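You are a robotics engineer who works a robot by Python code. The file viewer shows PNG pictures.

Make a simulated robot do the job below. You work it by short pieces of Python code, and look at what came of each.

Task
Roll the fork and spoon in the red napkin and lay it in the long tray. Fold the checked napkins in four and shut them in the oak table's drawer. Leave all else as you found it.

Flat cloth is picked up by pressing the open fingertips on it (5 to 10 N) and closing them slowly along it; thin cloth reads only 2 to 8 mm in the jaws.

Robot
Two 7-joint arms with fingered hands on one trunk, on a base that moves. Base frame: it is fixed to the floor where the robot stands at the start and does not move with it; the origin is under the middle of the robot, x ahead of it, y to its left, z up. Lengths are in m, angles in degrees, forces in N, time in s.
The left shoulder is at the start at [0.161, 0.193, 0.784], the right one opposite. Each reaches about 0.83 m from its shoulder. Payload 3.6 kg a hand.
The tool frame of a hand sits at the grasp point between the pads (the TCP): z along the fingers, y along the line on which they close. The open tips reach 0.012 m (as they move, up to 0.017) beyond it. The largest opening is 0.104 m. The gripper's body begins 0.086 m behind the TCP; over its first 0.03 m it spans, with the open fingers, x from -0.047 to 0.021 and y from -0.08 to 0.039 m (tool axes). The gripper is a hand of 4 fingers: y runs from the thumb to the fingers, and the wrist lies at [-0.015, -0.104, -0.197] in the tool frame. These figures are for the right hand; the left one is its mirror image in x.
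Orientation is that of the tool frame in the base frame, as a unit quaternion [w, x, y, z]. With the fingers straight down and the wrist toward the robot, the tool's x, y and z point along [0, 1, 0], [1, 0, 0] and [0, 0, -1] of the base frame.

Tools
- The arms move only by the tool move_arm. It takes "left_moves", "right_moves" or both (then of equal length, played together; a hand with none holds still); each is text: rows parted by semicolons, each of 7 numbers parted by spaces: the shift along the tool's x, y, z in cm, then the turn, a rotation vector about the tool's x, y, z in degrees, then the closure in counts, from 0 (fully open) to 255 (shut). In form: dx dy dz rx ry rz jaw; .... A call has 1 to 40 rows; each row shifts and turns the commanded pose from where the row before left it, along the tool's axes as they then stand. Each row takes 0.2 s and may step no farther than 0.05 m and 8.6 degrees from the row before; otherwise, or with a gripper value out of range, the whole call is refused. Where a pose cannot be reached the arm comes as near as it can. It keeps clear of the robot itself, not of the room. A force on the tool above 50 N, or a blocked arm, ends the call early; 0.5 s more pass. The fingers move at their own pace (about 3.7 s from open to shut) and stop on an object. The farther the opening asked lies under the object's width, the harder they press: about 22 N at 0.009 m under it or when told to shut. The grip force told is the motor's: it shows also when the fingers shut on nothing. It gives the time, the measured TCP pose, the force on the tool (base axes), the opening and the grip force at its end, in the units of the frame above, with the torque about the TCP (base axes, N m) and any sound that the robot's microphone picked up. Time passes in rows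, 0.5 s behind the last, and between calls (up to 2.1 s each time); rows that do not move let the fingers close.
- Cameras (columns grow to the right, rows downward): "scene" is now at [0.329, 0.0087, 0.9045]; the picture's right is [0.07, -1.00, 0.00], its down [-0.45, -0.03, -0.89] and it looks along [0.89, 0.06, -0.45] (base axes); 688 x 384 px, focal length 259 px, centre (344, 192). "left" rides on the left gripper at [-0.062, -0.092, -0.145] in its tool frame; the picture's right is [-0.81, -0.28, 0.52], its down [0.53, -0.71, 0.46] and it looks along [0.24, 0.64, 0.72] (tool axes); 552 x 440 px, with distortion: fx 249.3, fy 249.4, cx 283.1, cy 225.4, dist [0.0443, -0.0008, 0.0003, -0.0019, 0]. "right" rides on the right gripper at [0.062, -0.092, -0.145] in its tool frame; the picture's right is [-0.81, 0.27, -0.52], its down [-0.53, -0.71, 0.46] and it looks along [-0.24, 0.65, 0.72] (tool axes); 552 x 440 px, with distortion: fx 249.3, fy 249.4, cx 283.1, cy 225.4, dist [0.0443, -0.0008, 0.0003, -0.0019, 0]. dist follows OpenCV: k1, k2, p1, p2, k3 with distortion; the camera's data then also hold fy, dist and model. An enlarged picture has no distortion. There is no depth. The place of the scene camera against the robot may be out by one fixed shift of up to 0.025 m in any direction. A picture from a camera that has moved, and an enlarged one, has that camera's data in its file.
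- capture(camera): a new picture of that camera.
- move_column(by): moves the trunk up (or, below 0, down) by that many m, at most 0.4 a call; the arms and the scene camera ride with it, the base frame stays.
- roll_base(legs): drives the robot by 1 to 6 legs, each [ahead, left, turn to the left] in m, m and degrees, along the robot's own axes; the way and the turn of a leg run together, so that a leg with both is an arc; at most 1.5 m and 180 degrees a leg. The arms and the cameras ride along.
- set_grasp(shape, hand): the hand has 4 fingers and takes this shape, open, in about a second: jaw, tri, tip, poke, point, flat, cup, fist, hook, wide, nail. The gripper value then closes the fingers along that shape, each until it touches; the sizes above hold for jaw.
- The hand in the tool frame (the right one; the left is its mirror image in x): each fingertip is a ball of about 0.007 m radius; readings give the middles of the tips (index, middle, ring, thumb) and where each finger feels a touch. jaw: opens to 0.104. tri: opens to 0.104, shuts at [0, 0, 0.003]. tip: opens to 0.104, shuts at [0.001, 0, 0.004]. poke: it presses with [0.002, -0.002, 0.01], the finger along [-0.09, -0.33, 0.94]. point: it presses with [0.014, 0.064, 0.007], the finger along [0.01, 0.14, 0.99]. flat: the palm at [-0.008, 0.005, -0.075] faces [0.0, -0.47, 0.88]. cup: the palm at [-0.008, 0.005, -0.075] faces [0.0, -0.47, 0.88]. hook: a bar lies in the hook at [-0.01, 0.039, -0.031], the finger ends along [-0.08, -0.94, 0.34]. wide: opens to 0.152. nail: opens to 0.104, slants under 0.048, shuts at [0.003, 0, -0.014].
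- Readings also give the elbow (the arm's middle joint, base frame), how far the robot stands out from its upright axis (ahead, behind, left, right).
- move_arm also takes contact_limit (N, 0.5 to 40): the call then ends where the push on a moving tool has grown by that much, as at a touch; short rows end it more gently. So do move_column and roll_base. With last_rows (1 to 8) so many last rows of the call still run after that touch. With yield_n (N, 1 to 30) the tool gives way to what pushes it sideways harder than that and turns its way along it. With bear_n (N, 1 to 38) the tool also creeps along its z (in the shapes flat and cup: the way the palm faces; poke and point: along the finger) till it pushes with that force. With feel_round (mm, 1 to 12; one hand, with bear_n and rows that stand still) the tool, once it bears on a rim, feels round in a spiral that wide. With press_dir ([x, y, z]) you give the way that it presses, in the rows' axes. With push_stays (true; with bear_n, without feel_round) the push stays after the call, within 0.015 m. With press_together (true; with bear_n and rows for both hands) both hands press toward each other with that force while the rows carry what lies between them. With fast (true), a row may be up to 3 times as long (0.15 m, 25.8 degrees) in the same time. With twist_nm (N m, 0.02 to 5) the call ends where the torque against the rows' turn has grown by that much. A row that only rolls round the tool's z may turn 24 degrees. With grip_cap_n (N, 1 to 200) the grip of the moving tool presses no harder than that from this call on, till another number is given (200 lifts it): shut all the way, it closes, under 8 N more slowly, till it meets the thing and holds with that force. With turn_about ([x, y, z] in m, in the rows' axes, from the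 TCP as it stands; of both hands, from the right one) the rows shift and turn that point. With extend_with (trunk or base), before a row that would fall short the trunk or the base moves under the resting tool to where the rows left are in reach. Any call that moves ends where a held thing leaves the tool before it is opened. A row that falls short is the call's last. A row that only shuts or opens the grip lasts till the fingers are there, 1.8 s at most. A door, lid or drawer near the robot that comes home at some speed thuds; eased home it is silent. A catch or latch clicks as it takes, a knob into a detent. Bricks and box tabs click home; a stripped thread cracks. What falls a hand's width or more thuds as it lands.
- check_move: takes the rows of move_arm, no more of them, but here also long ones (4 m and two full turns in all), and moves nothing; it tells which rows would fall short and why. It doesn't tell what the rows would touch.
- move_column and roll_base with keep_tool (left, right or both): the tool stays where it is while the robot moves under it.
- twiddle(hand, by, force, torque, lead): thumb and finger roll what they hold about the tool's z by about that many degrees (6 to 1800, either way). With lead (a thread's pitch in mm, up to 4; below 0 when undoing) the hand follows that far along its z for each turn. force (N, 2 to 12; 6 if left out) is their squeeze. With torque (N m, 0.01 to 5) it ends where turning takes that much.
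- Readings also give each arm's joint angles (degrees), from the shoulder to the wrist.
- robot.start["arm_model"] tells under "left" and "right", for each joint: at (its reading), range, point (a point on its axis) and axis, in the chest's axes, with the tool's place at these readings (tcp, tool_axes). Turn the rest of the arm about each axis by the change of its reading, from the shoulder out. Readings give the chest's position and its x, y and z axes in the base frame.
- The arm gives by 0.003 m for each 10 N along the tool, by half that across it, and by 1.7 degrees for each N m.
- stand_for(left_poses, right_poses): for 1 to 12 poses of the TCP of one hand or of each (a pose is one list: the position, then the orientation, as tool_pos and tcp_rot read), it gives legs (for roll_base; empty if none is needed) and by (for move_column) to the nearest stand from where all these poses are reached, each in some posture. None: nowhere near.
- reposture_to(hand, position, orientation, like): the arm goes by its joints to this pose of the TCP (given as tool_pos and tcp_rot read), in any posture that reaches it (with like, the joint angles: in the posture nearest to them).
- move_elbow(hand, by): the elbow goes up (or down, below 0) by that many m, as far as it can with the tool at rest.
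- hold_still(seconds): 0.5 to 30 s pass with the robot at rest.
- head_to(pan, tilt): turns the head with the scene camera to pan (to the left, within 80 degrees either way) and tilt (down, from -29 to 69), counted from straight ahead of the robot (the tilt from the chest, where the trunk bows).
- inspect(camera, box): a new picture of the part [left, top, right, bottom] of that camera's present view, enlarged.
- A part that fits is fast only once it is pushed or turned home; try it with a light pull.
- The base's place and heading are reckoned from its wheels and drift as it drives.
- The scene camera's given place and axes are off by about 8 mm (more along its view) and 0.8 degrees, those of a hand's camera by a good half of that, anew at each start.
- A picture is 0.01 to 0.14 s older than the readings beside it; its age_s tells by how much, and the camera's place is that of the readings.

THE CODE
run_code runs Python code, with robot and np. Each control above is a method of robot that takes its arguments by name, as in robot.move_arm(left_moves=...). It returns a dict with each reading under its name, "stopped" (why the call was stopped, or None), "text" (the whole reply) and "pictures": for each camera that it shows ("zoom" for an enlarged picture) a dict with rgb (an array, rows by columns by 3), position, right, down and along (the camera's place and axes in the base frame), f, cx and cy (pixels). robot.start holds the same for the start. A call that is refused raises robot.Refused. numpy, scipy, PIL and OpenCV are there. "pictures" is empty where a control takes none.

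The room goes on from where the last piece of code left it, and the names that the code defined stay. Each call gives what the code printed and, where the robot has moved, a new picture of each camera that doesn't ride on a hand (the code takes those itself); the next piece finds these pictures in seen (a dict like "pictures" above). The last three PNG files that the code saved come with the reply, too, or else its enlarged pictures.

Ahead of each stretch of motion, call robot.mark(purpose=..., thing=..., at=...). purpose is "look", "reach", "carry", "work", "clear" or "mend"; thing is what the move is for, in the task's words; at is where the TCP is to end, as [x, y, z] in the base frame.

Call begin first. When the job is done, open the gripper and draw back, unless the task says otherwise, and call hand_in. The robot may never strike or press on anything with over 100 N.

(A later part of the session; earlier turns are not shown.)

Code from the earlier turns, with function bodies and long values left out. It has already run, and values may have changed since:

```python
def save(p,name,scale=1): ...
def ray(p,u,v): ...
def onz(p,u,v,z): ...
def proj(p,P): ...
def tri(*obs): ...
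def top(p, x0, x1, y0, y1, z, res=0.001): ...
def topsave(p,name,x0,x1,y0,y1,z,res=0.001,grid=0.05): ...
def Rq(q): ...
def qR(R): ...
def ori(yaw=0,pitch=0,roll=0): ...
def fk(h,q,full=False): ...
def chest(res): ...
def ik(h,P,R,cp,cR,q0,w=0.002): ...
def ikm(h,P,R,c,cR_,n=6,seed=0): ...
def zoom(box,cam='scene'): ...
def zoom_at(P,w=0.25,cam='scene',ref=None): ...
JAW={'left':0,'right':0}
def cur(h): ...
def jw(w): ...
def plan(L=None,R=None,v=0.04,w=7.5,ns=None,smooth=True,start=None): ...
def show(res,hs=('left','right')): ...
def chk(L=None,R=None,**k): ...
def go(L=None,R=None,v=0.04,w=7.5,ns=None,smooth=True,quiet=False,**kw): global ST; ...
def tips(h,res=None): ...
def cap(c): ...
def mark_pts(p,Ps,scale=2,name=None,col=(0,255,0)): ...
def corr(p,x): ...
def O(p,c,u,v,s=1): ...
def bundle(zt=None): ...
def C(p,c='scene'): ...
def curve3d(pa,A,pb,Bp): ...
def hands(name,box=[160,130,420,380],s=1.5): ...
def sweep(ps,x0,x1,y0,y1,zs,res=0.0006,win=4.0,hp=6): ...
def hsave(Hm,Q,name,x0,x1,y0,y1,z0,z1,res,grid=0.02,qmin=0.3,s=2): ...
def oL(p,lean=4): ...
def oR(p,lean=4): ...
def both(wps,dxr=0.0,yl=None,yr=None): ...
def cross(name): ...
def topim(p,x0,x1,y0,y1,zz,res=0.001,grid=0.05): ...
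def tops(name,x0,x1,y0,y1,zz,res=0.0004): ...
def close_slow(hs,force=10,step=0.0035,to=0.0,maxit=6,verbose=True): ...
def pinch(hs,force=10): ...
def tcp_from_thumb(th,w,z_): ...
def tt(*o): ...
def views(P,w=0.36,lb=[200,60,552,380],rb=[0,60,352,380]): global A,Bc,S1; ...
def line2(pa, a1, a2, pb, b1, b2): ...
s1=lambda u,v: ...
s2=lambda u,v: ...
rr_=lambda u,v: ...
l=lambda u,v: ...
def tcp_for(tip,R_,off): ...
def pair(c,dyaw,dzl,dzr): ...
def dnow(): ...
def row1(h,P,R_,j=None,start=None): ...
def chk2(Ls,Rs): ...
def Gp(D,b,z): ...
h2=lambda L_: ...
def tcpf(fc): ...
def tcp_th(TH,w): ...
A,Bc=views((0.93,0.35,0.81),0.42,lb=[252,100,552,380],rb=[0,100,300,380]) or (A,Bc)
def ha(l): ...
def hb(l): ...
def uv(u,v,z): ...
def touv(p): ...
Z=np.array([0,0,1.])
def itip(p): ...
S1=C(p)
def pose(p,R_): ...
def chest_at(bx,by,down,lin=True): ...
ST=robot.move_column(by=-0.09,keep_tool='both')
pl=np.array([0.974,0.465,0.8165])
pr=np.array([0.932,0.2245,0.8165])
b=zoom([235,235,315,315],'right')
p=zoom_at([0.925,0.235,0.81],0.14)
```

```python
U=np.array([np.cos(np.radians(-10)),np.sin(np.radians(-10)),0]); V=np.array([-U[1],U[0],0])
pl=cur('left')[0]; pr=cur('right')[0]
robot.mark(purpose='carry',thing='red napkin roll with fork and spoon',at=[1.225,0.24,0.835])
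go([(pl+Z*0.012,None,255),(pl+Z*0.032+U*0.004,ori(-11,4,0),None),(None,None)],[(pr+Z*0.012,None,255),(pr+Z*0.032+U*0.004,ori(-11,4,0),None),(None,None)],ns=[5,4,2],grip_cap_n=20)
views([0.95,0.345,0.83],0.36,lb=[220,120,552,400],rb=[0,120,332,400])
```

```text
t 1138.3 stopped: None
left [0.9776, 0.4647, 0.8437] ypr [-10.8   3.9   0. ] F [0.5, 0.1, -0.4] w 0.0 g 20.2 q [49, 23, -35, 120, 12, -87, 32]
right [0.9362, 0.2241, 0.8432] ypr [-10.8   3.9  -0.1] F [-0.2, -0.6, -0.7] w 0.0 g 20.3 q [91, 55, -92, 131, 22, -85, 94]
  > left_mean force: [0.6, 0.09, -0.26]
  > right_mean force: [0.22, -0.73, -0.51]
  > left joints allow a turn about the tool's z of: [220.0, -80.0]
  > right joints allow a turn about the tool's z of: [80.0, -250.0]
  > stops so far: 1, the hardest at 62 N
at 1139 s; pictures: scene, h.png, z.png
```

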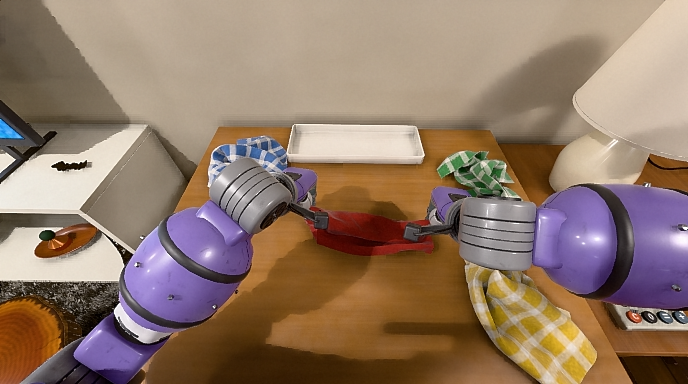

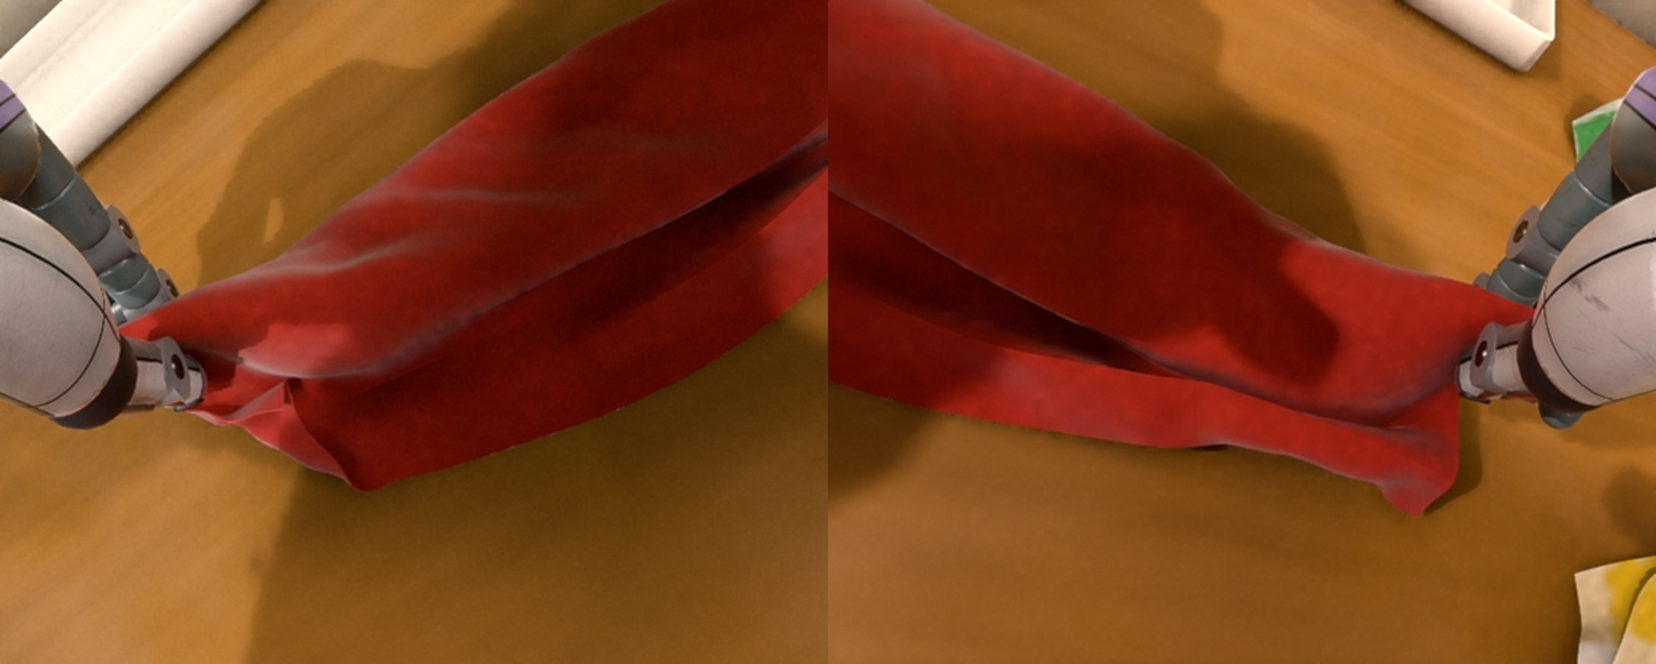

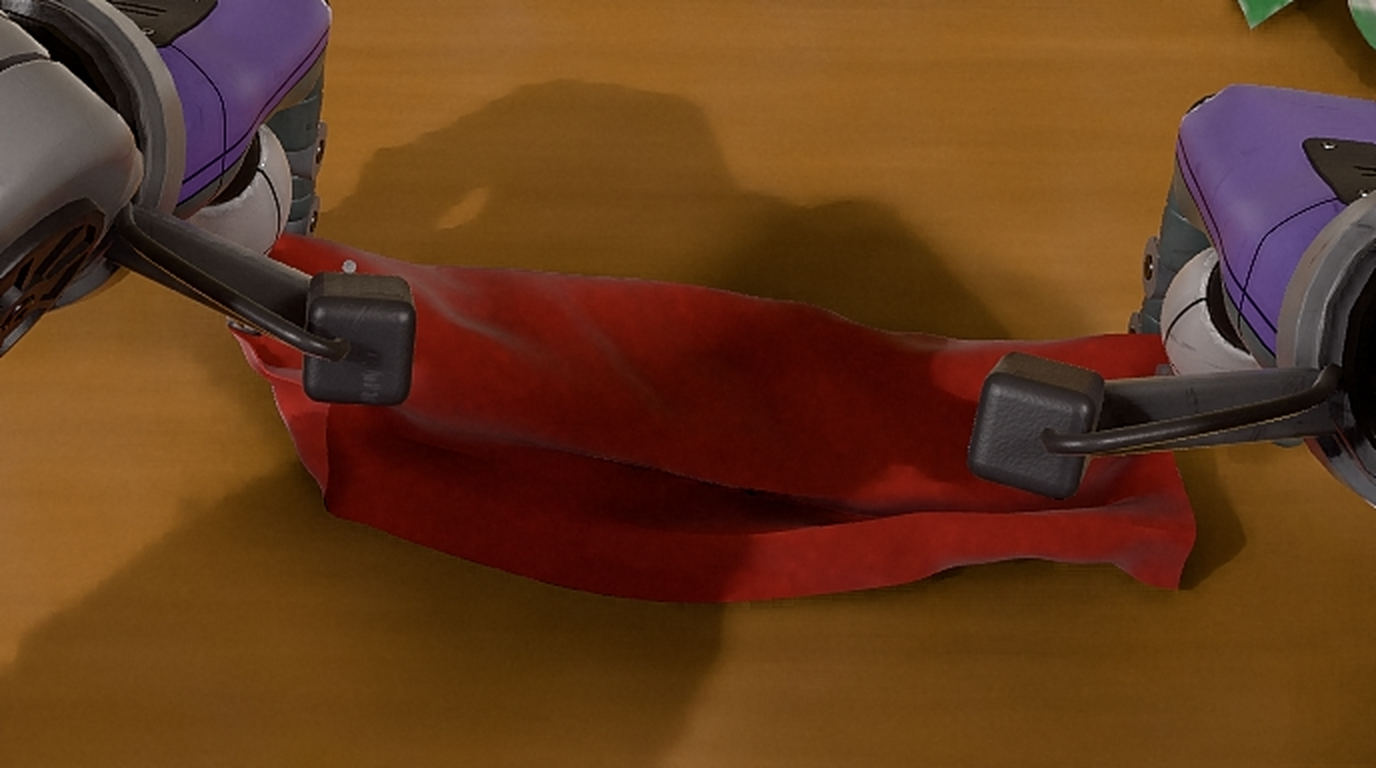

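```python
D=dnow(); print(D)
def pair2(cx,cy,z,yaw,pitch,d=None,jl=None,dz=0):
    d=d or D; v=np.array([-np.sin(np.radians(yaw)),np.cos(np.radians(yaw)),0]); c=np.array([cx,cy,z])
    return (c+v*d/2+Z*dz/2,ori(yaw,pitch,0),jl),(c-v*d/2-Z*dz/2,ori(yaw,pitch,0),jl)
def gop(W,**k):
    PP=[pair2(*w) for w in W]; L=[p[0] for p in PP]; R=[p[1] for p in PP]
    m,e,n=plan(L,R,ns=k.get('ns')); t=robot.check_move(**m)['text']
    if 'every row' not in t[:40]: print('NOT MOVED',t[:600]); return
    return go(L,R,**k)
gop([(0.99,0.349,0.872,-7,15),(1.06,0.356,0.892,-3,30)],ns=[4,5])
ST=robot.hold_still(seconds=0.5); show(ST)
views([1.06,0.355,0.87],0.40,lb=[220,120,552,400],rb=[0,120,332,400])
```

```text
0.2441358638135741
t 1141.0 stopped: None
left [1.066, 0.4775, 0.8922] ypr [-3.1 30.1  0.1] F [0.2, -0.3, -0.6] w 0.0 g 20.0 q [48, 22, -34, 116, -10, -64, 41]
right [1.0538, 0.234, 0.8917] ypr [-3.  29.9  0.1] F [-0.3, -0.5, -0.6] w 0.0 g 20.1 q [93, 51, -93, 120, -4, -72, 95]
  > left joints allow a turn about the tool's z of: [270.0, -90.0]
  > right joints allow a turn about the tool's z of: [90.0, -80.0]
  > stops so far: 1, the hardest at 62 N
t 1141.5 stopped: None
left [1.0658, 0.4773, 0.8922] ypr [-3.1 30.3  0.1] F [0.3, 0.0, -0.3] w 0.0 g 19.8 q [48, 22, -34, 116, -11, -64, 41]
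right [1.0537, 0.2338, 0.8917] ypr [-3.2 30.   0.2] F [0.1, -0.5, -0.6] w 0.0 g 19.9 q [93, 51, -93, 120, -4, -72, 95]
  > left_mean force: [0.35, 0.1, -0.25]
  > right_mean force: [0.02, -0.49, -0.68]
  > stops so far: 1, the hardest at 62 N
at 1142 s; pictures: scene, h.png, z.png
```

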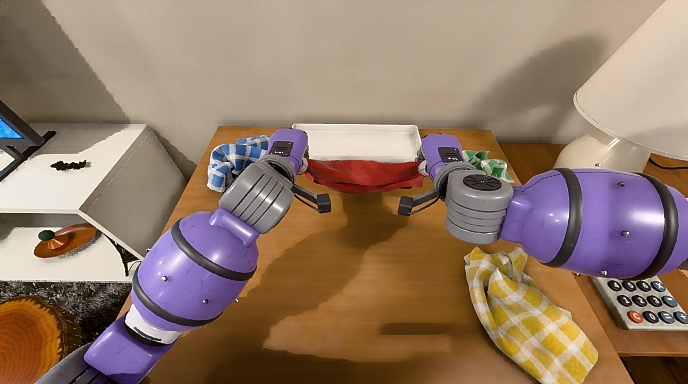

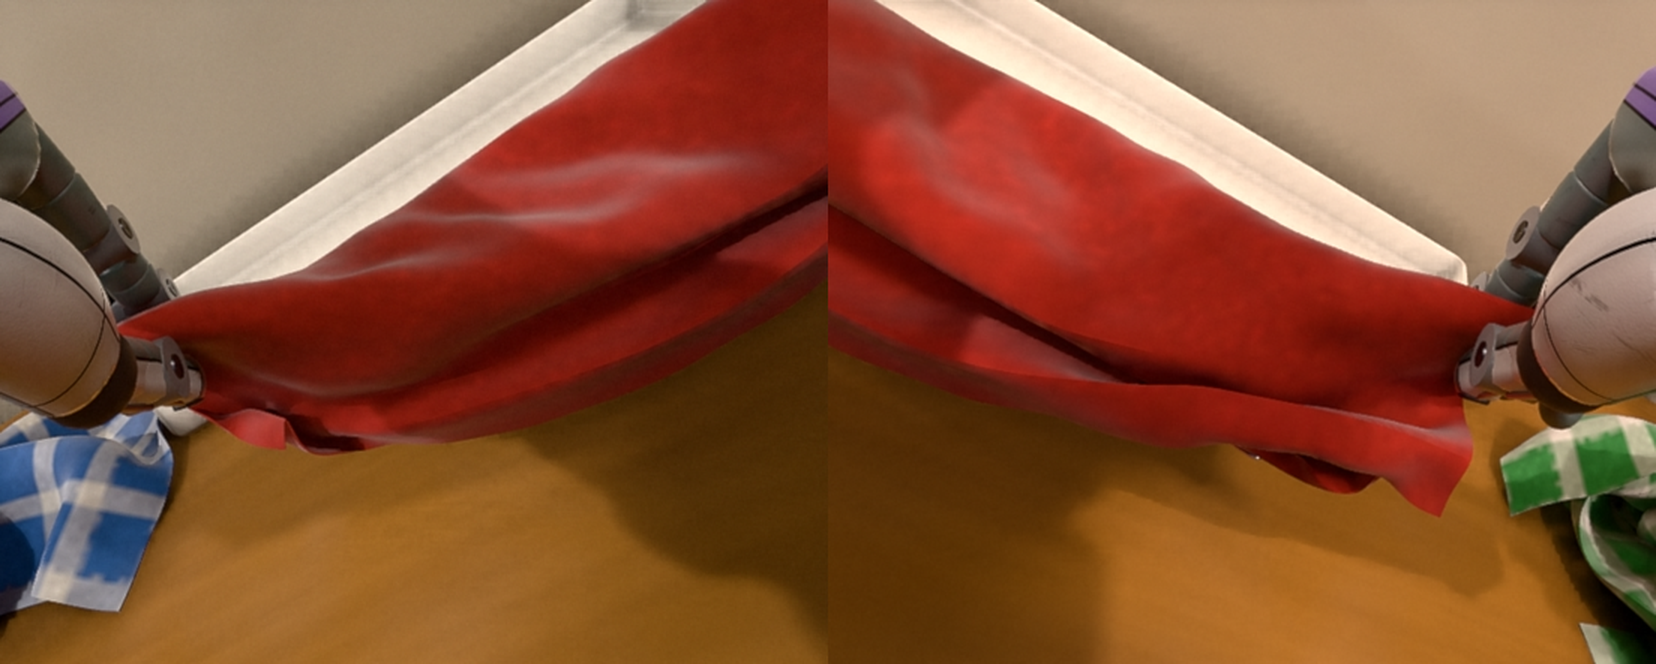

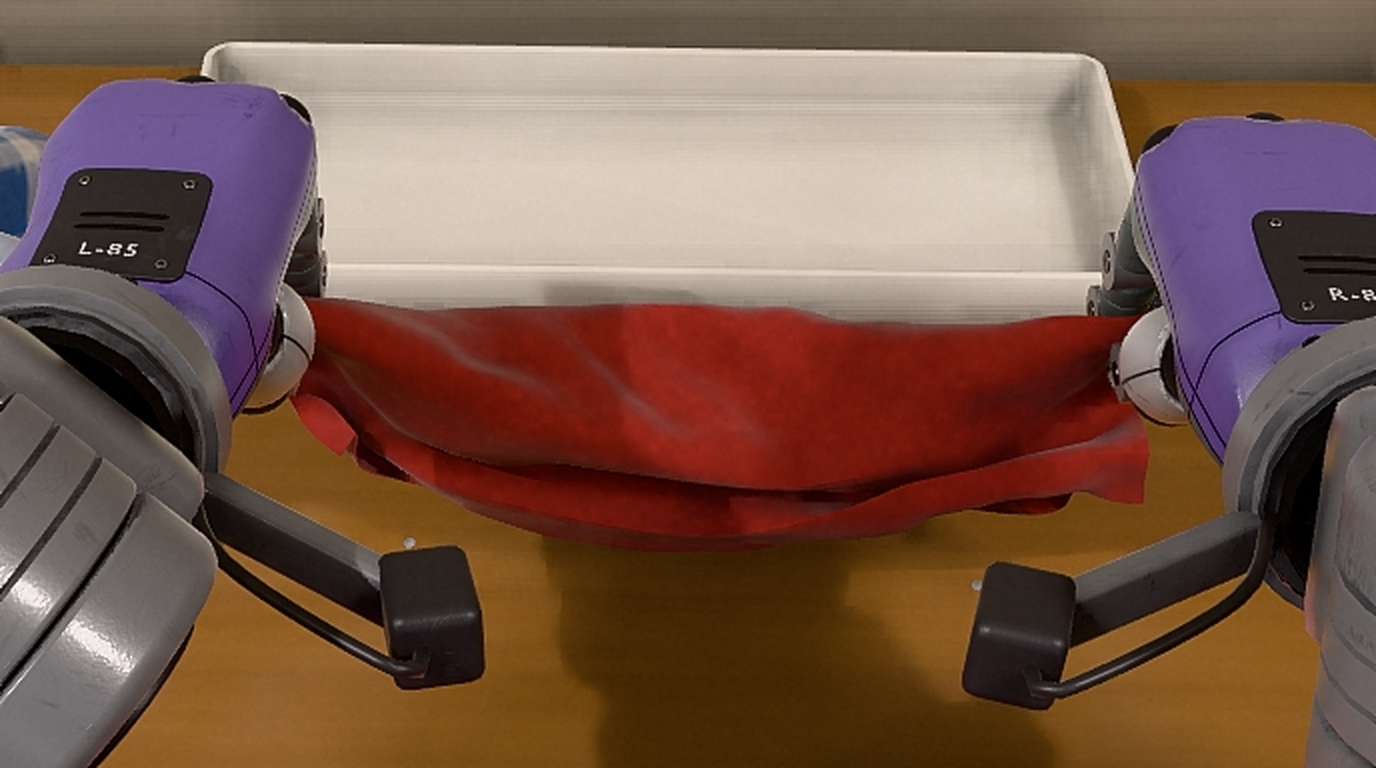

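```python
b=zoom([130,270,270,360],'right'); save(b,'b.png',2); B3=C(b,'right')
a=zoom([440,130,552,270],'left'); save(a,'a.png',2); A3=C(a,'left')
p=zoom_at([1.04,0.28,0.86],0.16); save(p,'z.png',2); S2=C(p)
print('flap corner R',tt((Bc,(1440-828)/1.5,516/1.5),(S1,1143/2,502/2)))
print('inner U R',tt((Bc,(1378-828)/1.5,478/1.5),(S1,1070/2,497/2)))
hemS=h2([(360,462),(440,500),(540,530),(640,548),(740,550),(840,537),(920,515),(1000,496),(1090,492)])
for r in curve3d(A,ha([(450,441),(520,430),(620,395),(720,345),(820,285)]),S1,hemS): print('L',r[0].round(4),r[1])
for r in curve3d(Bc,hb([(835,352),(900,385),(1000,415),(1100,435),(1180,447)]),S1,hemS): print('R',r[0].round(4),r[1])
for nm,uv_ in (('far L',(225,44)),('far R',(1090,57)),('near mid',(700,268)),('near R',(1100,272)),('near L',(330,266))): print(nm,onz(S1,uv_[0]/2,uv_[1]/2,0.832).round(3))
```

```text
flap corner R ([1.0223, 0.2301, 0.8637], [0.0004, 0.0004])
inner U R ([1.0179, 0.2526, 0.8708], [0.0009, 0.0009])
L [1.0524 0.4233 0.8241] [0.0001, 0.0001]
L [1.0538 0.4047 0.8137] [0.0, 0.0]
L [1.0469 0.3781 0.8147] [0.0001, 0.0001]
L [1.0355 0.3563 0.8262] [0.0, 0.0]
L [1.0394 0.3288 0.8238] [0.0, 0.0]
R [1.0437 0.3731 0.816 ] [0.0006, 0.0006]
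R [1.0733 0.3716 0.7795] [0.0008, 0.0008]
R [1.4207 0.441  0.3851] [0.0, 0.0]
R [1.044  0.3121 0.8218] [0.0001, 0.0001]
R [1.0491 0.2924 0.8234] [0.0, 0.0]
far L [1.283 0.529 0.832]
far R [1.276 0.194 0.832]
near mid [1.156 0.35  0.832]
near R [1.154 0.212 0.832]
near L [1.156 0.477 0.832]
at 1142 s; pictures: b.png, a.png, z.png
```

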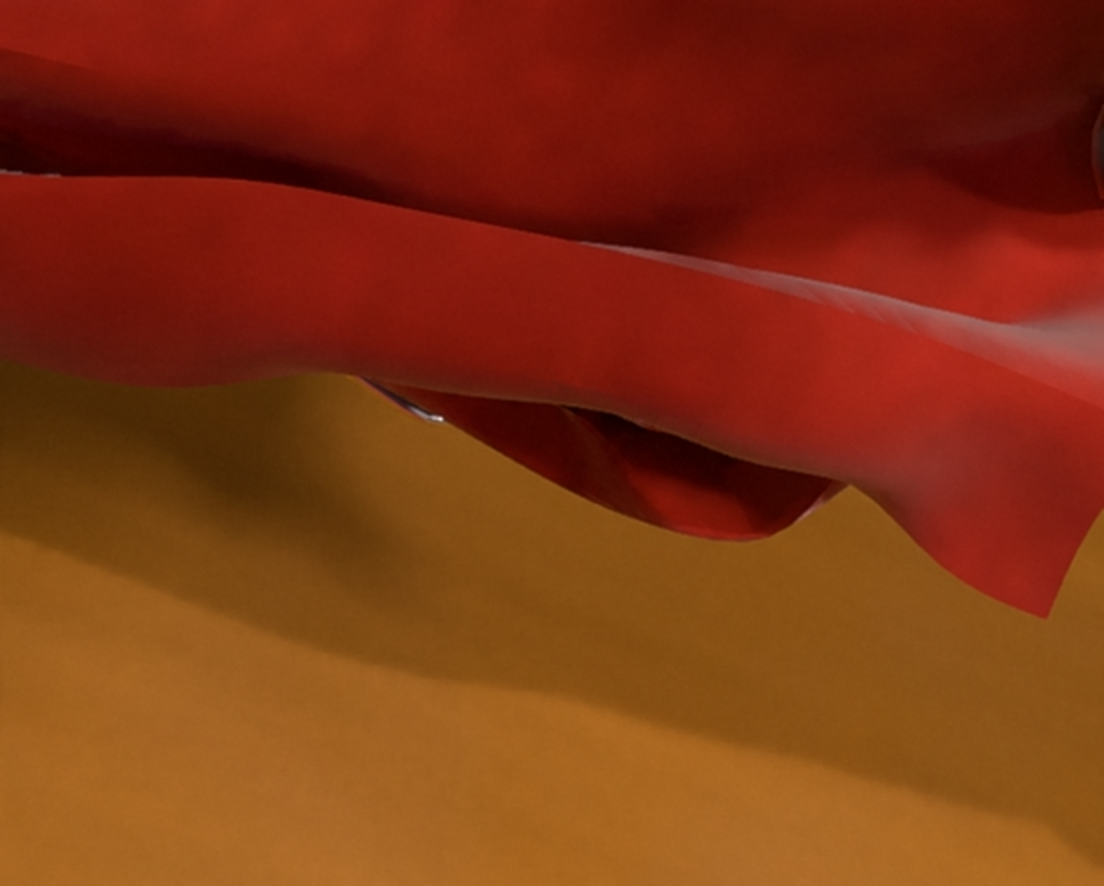

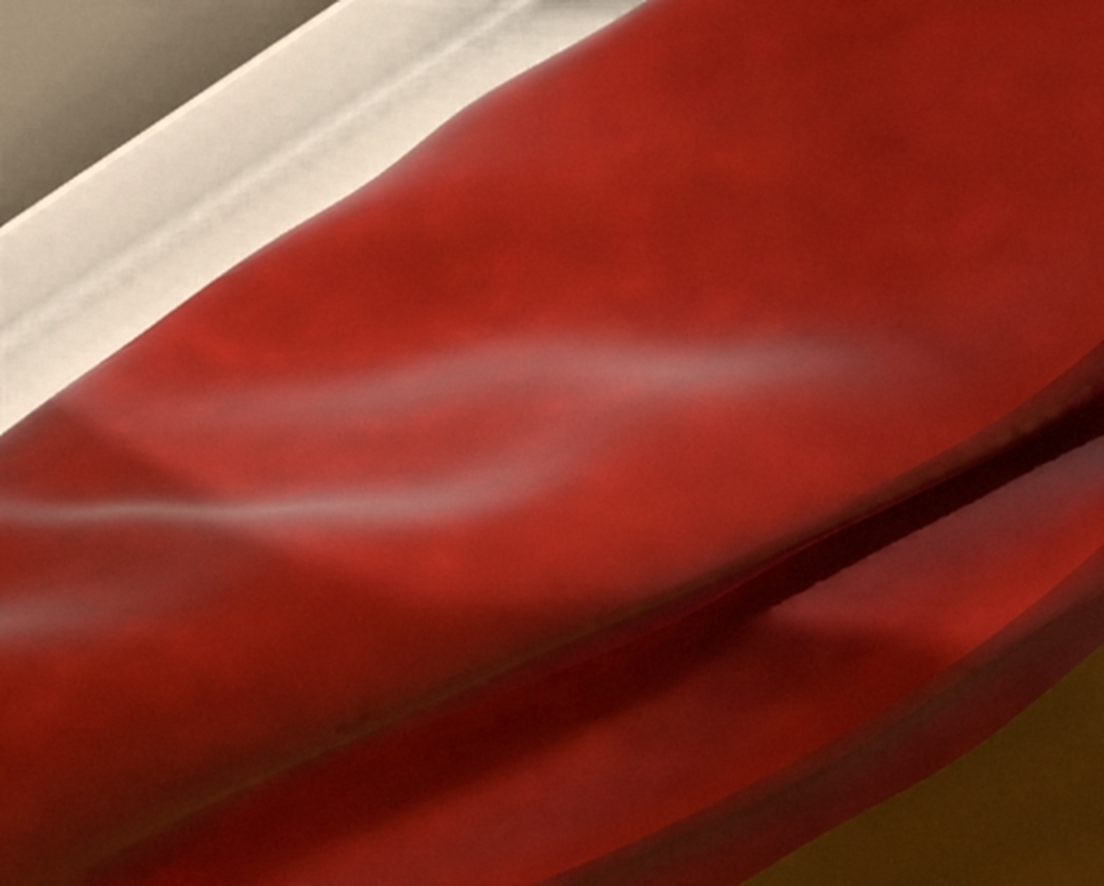

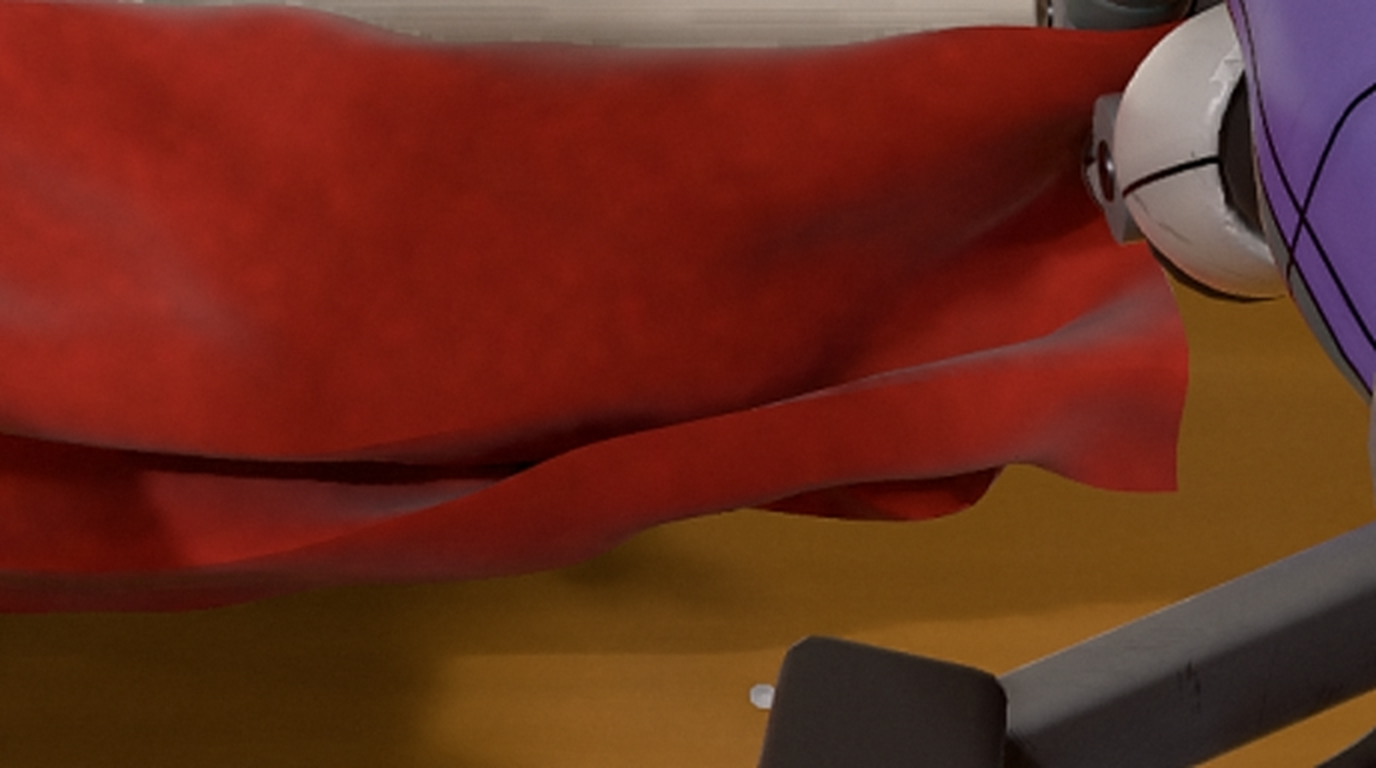

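```python
far=h2([(230,42),(660,48),(1085,55)])
for r in curve3d(A,ha([(200,264),(400,128),(580,6)]),S1,far): print('L',r[0].round(4),r[1])
for r in curve3d(Bc,hb([(1040,2),(1250,128),(1440,243)]),S1,far): print('R',r[0].round(4),r[1])
for z_ in (0.822,0.826,0.83):
    print(z_,[onz(S1,u/2,v/2,z_).round(3).tolist() for u,v in ((225,44),(1090,57),(700,268),(203,70),(1128,170))])
```

```text
L [1.2893 0.4942 0.8282] [0.0, 0.0]
L [1.2815 0.3407 0.8314] [0.0002, 0.0002]
L [1.2761 0.2244 0.8334] [0.0001, 0.0001]
R [1.2803 0.4695 0.8341] [0.0002, 0.0002]
R [1.2767 0.3464 0.835 ] [0.0002, 0.0002]
R [1.274  0.2117 0.8347] [0.0002, 0.0002]
0.822 [[1.297, 0.532, 0.822], [1.29, 0.19, 0.822], [1.167, 0.349, 0.822], [1.28, 0.538, 0.822], [1.221, 0.188, 0.822]]
0.826 [[1.292, 0.531, 0.826], [1.284, 0.192, 0.826], [1.162, 0.349, 0.826], [1.275, 0.537, 0.826], [1.216, 0.19, 0.826]]
0.83 [[1.286, 0.529, 0.83], [1.279, 0.193, 0.83], [1.158, 0.35, 0.83], [1.27, 0.536, 0.83], [1.211, 0.191, 0.83]]
at 1142 s; pictures: none, as the robot has not moved
```

```python
W=[(1.12,0.359,0.925,-2,33),(1.20,0.361,0.928,-1,36),(1.256,0.361,0.912,-1,36),(1.259,0.361,0.885,-1,36),(1.222,0.361,0.856,-1,25),(1.218,0.361,0.832,-1,8)]
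PP=[pair2(*w) for w in W]
m,e,n=plan([p[0] for p in PP],[p[1] for p in PP],ns=[4,4,4,3,6,4]); print(robot.check_move(**m)['text'][:300])
gop(W[:4],ns=[4,4,4,3])
views([1.23,0.36,0.85],0.42,lb=[220,120,552,400],rb=[0,120,332,400])
```

```text
every row is in reach
left fingertips at the last pose, as now bent (base frame): [[1.229, 0.479, 0.828], [1.227, 0.493, 0.828], [1.22, 0.51, 0.832], [1.213, 0.483, 0.827]]
right fingertips at the last pose, as now bent (base frame): [[1.223, 0.244, 0.828], [1.218, 0.229, 0.828], [1.215, 0.211, 0.83
t 1145.0 stopped: None
left [1.2618, 0.4832, 0.8845] ypr [-0.8 36.  -0.3] F [0.6, 0.1, -0.4] w 0.0 g 20.3 q [73, 7, -32, 61, -14, -33, 43]
right [1.2569, 0.2386, 0.885] ypr [-1.  36.   0.1] F [0.1, -0.4, -0.6] w 0.0 g 20.0 q [97, 28, -89, 66, -6, -38, 94]
  > left joints allow a turn about the tool's z of: [30.0, -70.0]
  > right joints allow a turn about the tool's z of: [80.0, -80.0]
  > stops so far: 1, the hardest at 62 N
at 1145 s; pictures: scene, h.png, z.png
```

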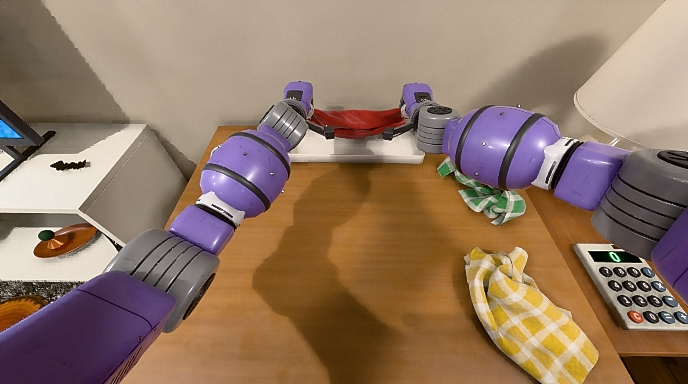

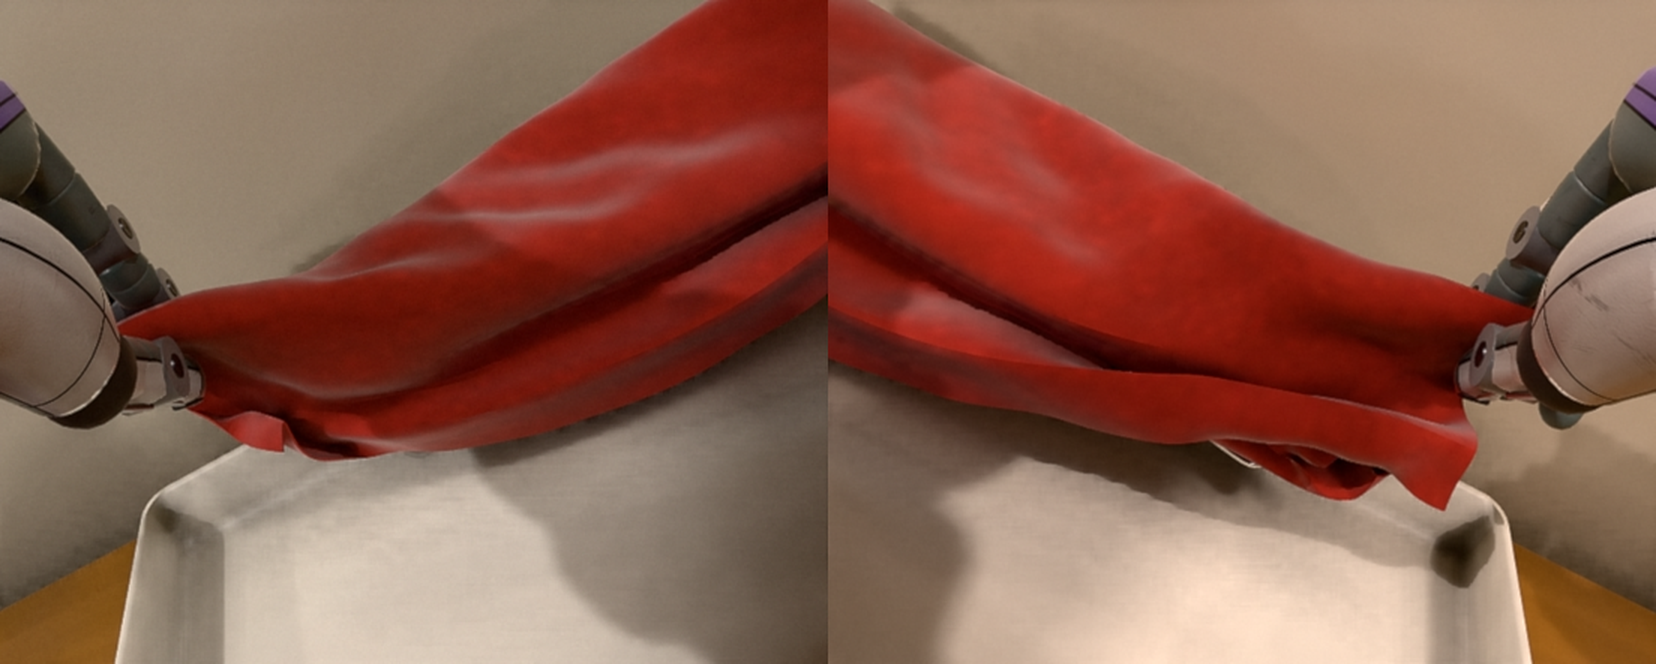

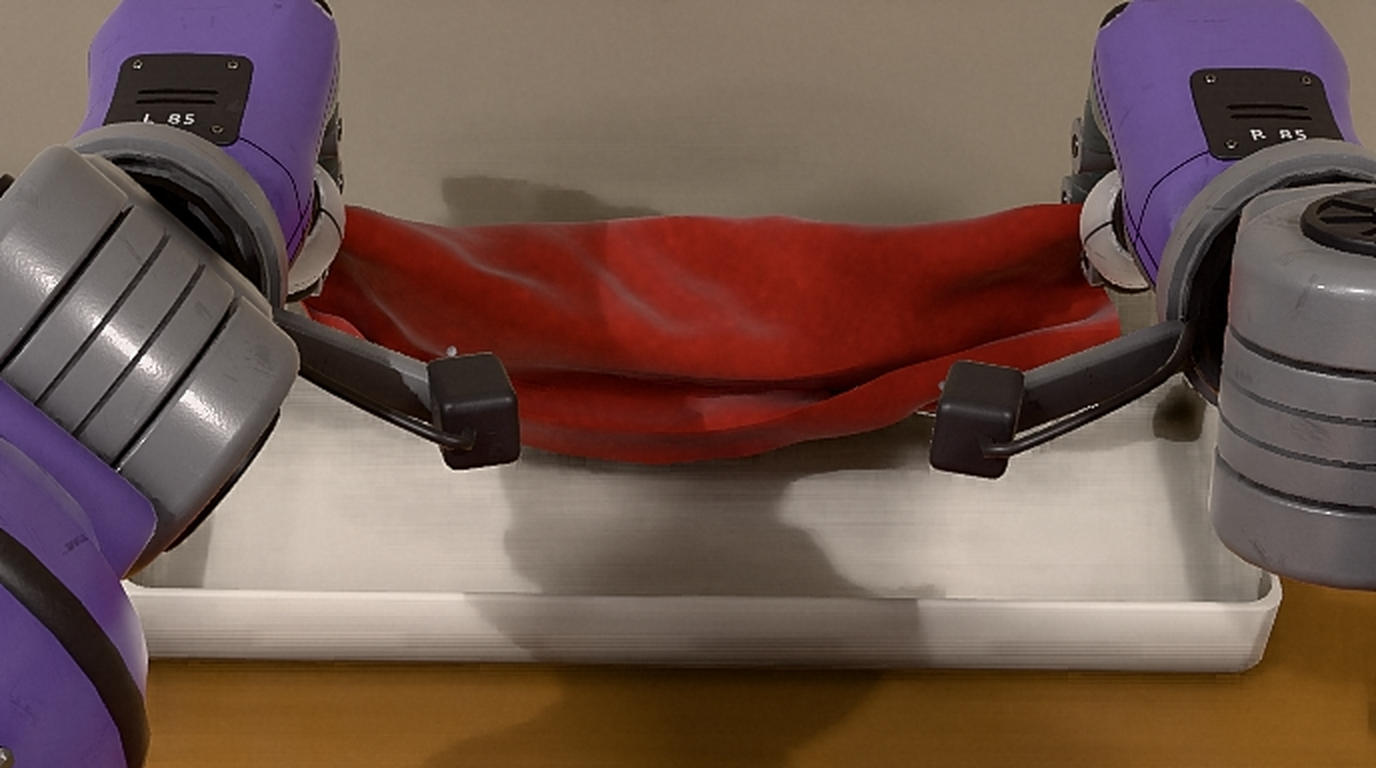

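```python
b=zoom([140,285,250,365],'right'); save(b,'b.png',2); B3=C(b,'right')
p=zoom_at([1.24,0.30,0.83],0.14); save(p,'z.png',2); S2=C(p)
```

```text
at 1145 s; pictures: b.png, z.png
```

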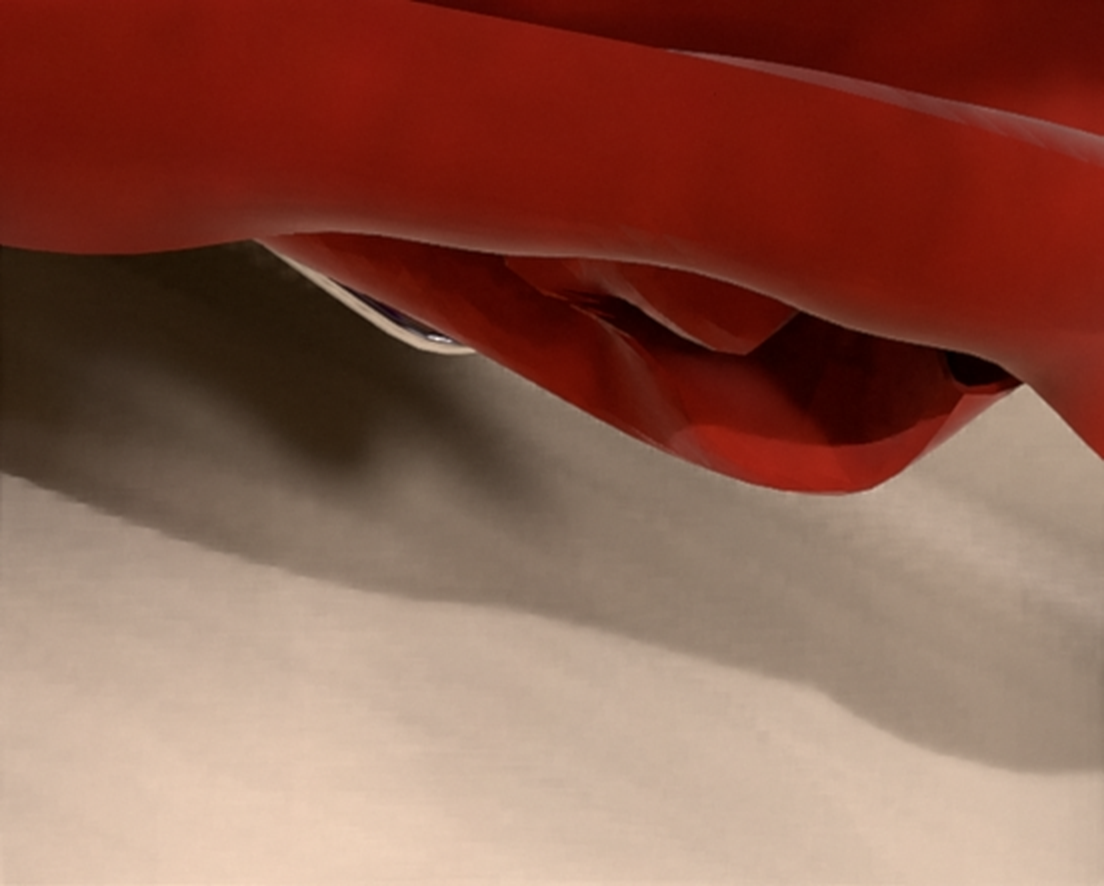

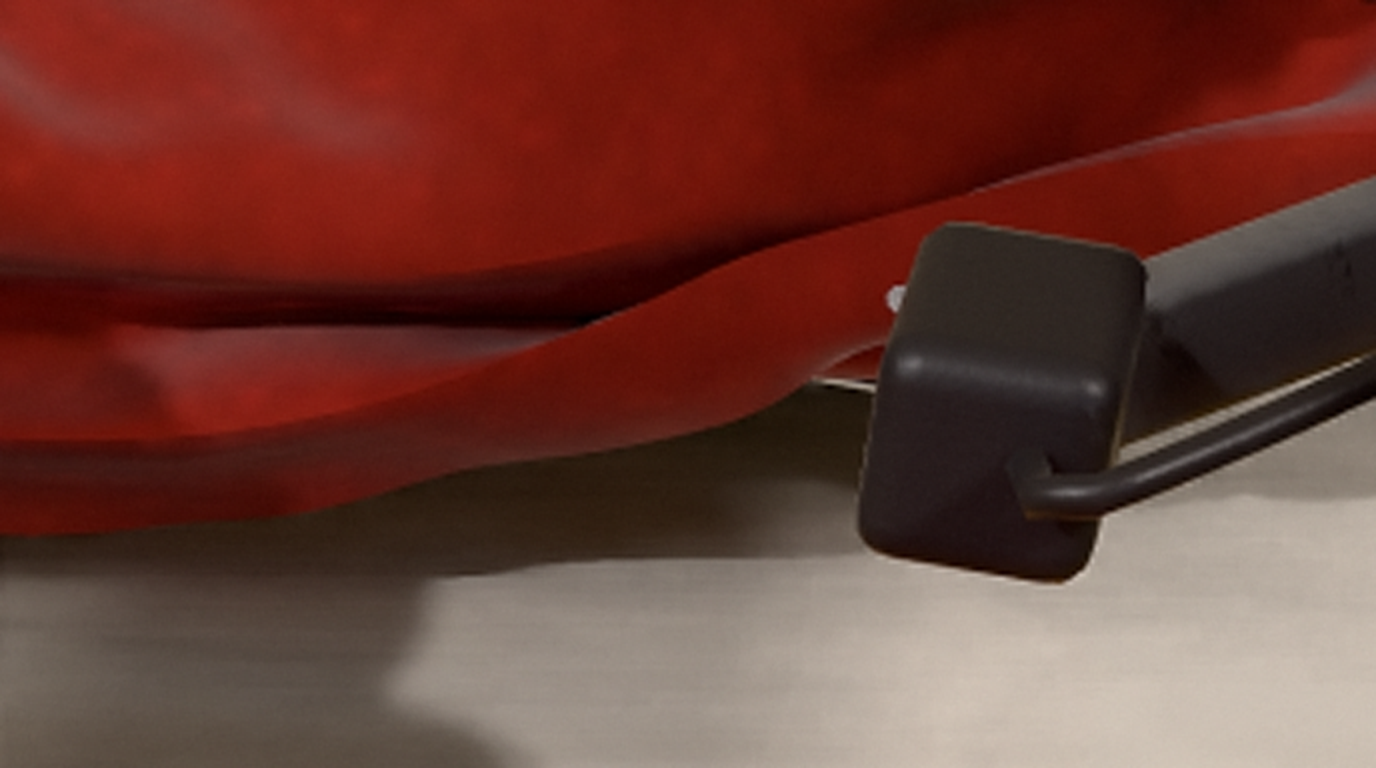

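```python
gop([(1.259,0.361,0.871,-1,36),(1.238,0.361,0.864,-1,33),(1.218,0.361,0.855,-1,28),(1.216,0.361,0.838,-1,15)],ns=[2,3,3,4])
views([1.22,0.36,0.82],0.42,lb=[220,120,552,400],rb=[0,120,332,400])
```

```text
t 1148.1 stopped: None
left [1.2177, 0.4834, 0.8384] ypr [-0.9 14.7 -0.1] F [0.8, 0.1, 0.1] w 0.0 g 20.2 q [76, 9, -35, 62, 7, -53, 31]
right [1.2133, 0.2394, 0.8377] ypr [-1.  14.8 -0.4] F [-0.1, -0.9, 0.2] w 0.0 g 20.3 q [103, 28, -96, 66, 32, -41, 71]
  > left joints allow a turn about the tool's z of: [60.0, -60.0]
  > right joints allow a turn about the tool's z of: [70.0, -20.0]
  > stops so far: 1, the hardest at 62 N
at 1148 s; pictures: scene, h.png, z.png
```

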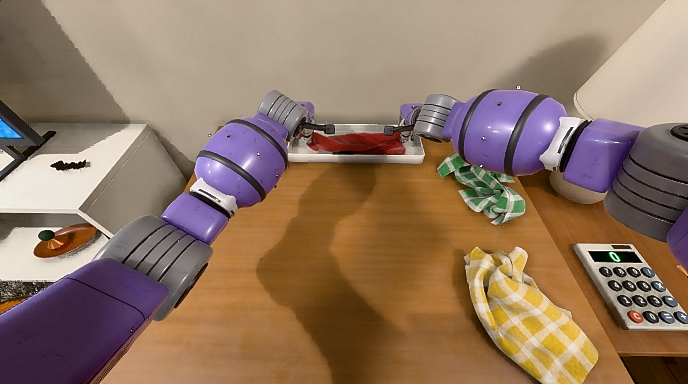

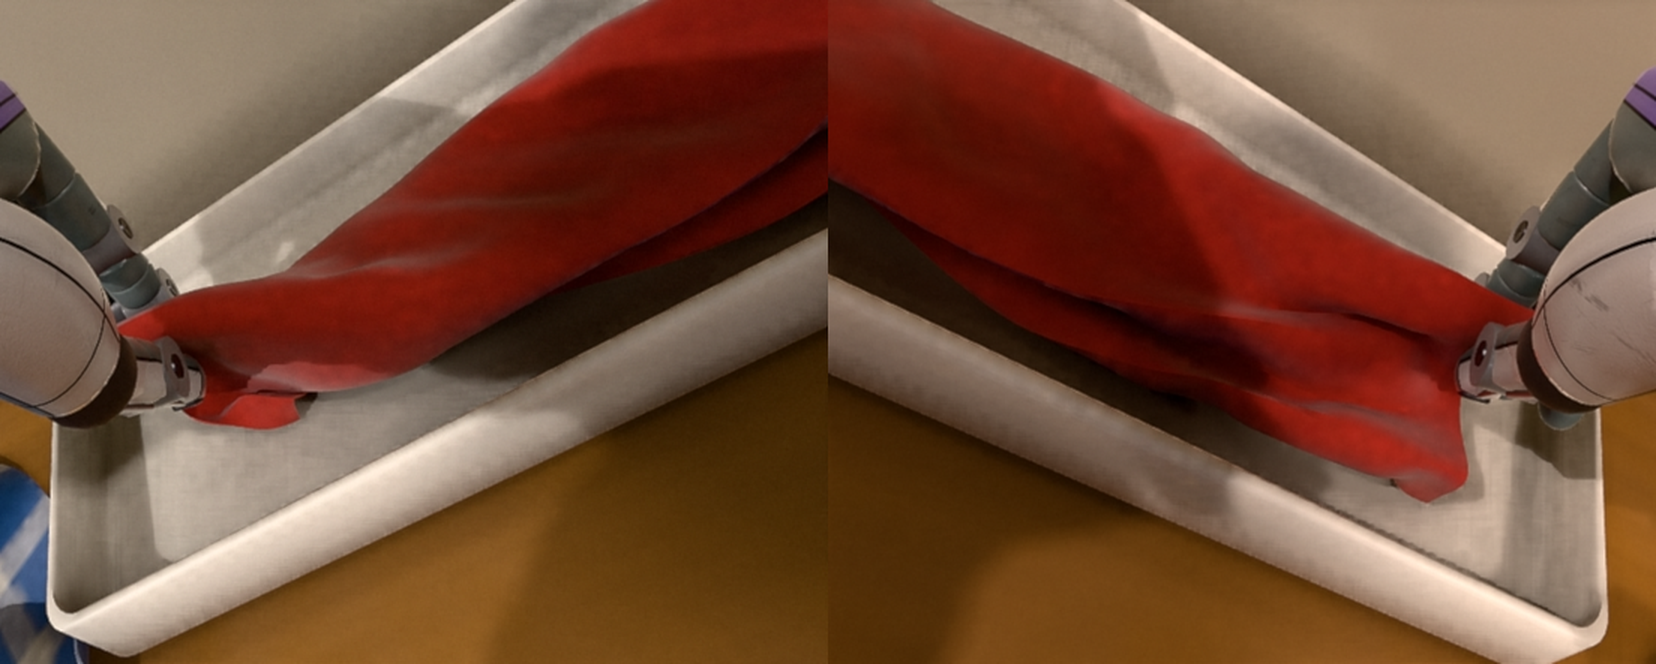

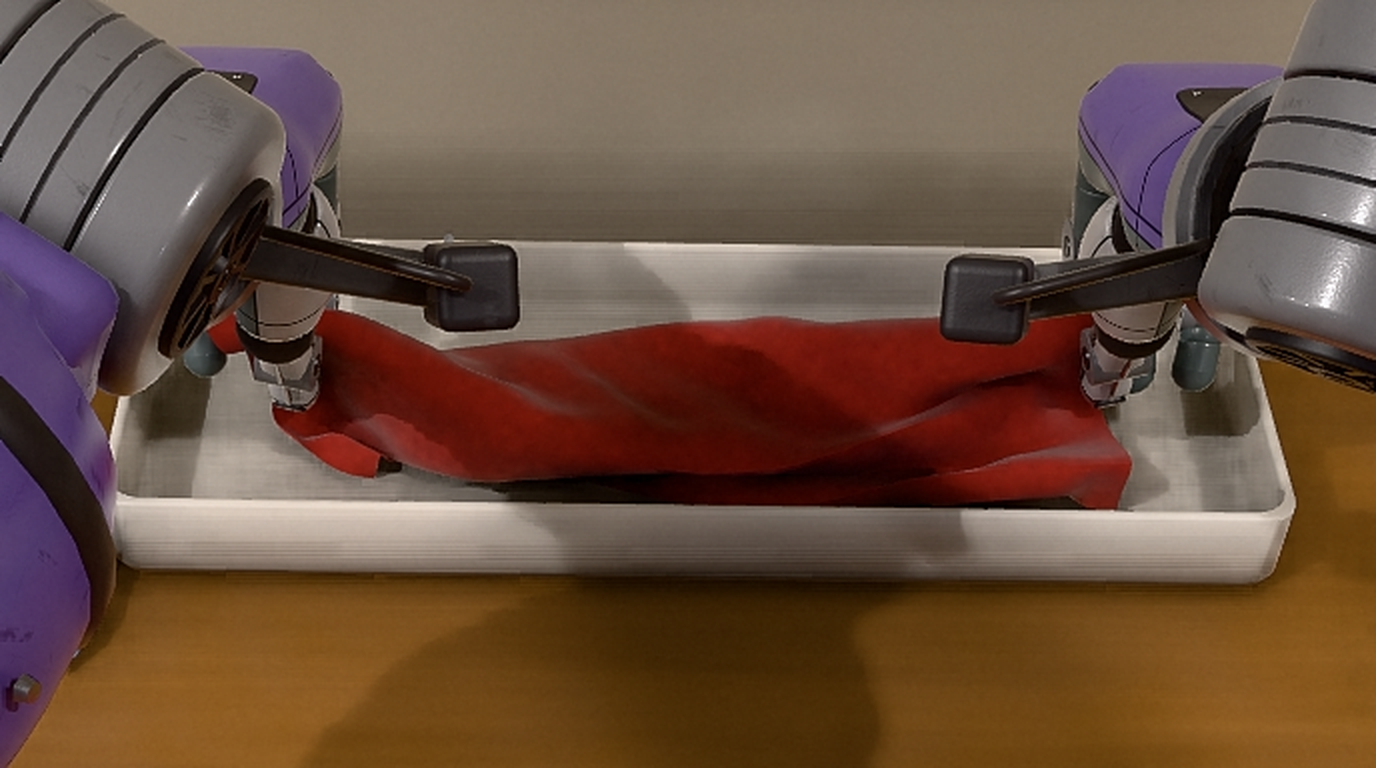

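```python
gop([(1.217,0.361,0.826,-1,7)],ns=[3],contact_limit=4)
robot.mark(purpose='clear',thing='red napkin roll',at=[1.16,0.17,0.93])
pl=cur('left')[0]; pr=cur('right')[0]; X=np.array([1.,0,0]); Y=np.array([0,1.,0])
L=[(pl+X*0.002,None,jw(0.026)),(pl+Y*0.006+Z*0.03,None,None),(pl+Y*0.03+Z*0.075-X*0.02,ori(-5,10,-6),None),([1.15,0.56,0.94],ori(-12,10,-10),None)]
R=[(pr+X*0.002,None,jw(0.026)),(pr-Y*0.005+Z*0.03,None,None),(pr-Y*0.025+Z*0.075-X*0.02,ori(3,10,6),None),([1.15,0.17,0.94],ori(8,10,10),None)]
m,e,n=plan(L,R,ns=[6,3,3,3]); print(robot.check_move(**m)['text'][:100])
go(L,R,ns=[6,3,3,3])
views([1.22,0.36,0.82],0.42,lb=[250,60,552,340],rb=[0,60,302,340])
topsave(S1,'top.png',1.13,1.31,0.17,0.55,0.82,0.0003,0.02)
```

```text
t 1149.2 stopped: None
left [1.2188, 0.4831, 0.8263] ypr [-1.   7.1 -0. ] F [0.7, 0.9, 0.5] w 0.0 g 19.7 q [81, 6, -35, 51, 13, -56, 26]
right [1.2153, 0.2381, 0.8261] ypr [-1.1  7.1 -0. ] F [0.1, -0.4, -0.3] w 0.0 g 19.4 q [104, 24, -97, 56, 49, -41, 57]
  > left joints allow a turn about the tool's z of: [40.0, -40.0]
  > right joints allow a turn about the tool's z of: [50.0, -10.0]
  > stops so far: 1, the hardest at 62 N
every row is in reach
left fingertips at the last pose, as now bent (base frame): [[1.157, 0.553, 0.
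t 1154.2 stopped: None
left [1.1498, 0.5591, 0.9405] ypr [-12.   10.   -9.9] F [0.7, 0.7, 0.1] w 0.0239 g 0.1 q [73, 26, -22, 86, 41, -71, 11]
right [1.1494, 0.1696, 0.9404] ypr [ 7.8 10.4 10.1] F [-0.2, -0.5, -1.0] w 0.0265 g 0.0 q [113, 52, -94, 86, 68, -36, 40]
  > left joints allow a turn about the tool's z of: [70.0, -120.0]
  > right joints allow a turn about the tool's z of: [120.0, -10.0]
  > stops so far: 1, the hardest at 62 N
at 1154 s; pictures: scene, h.png, z.png, top.png
```

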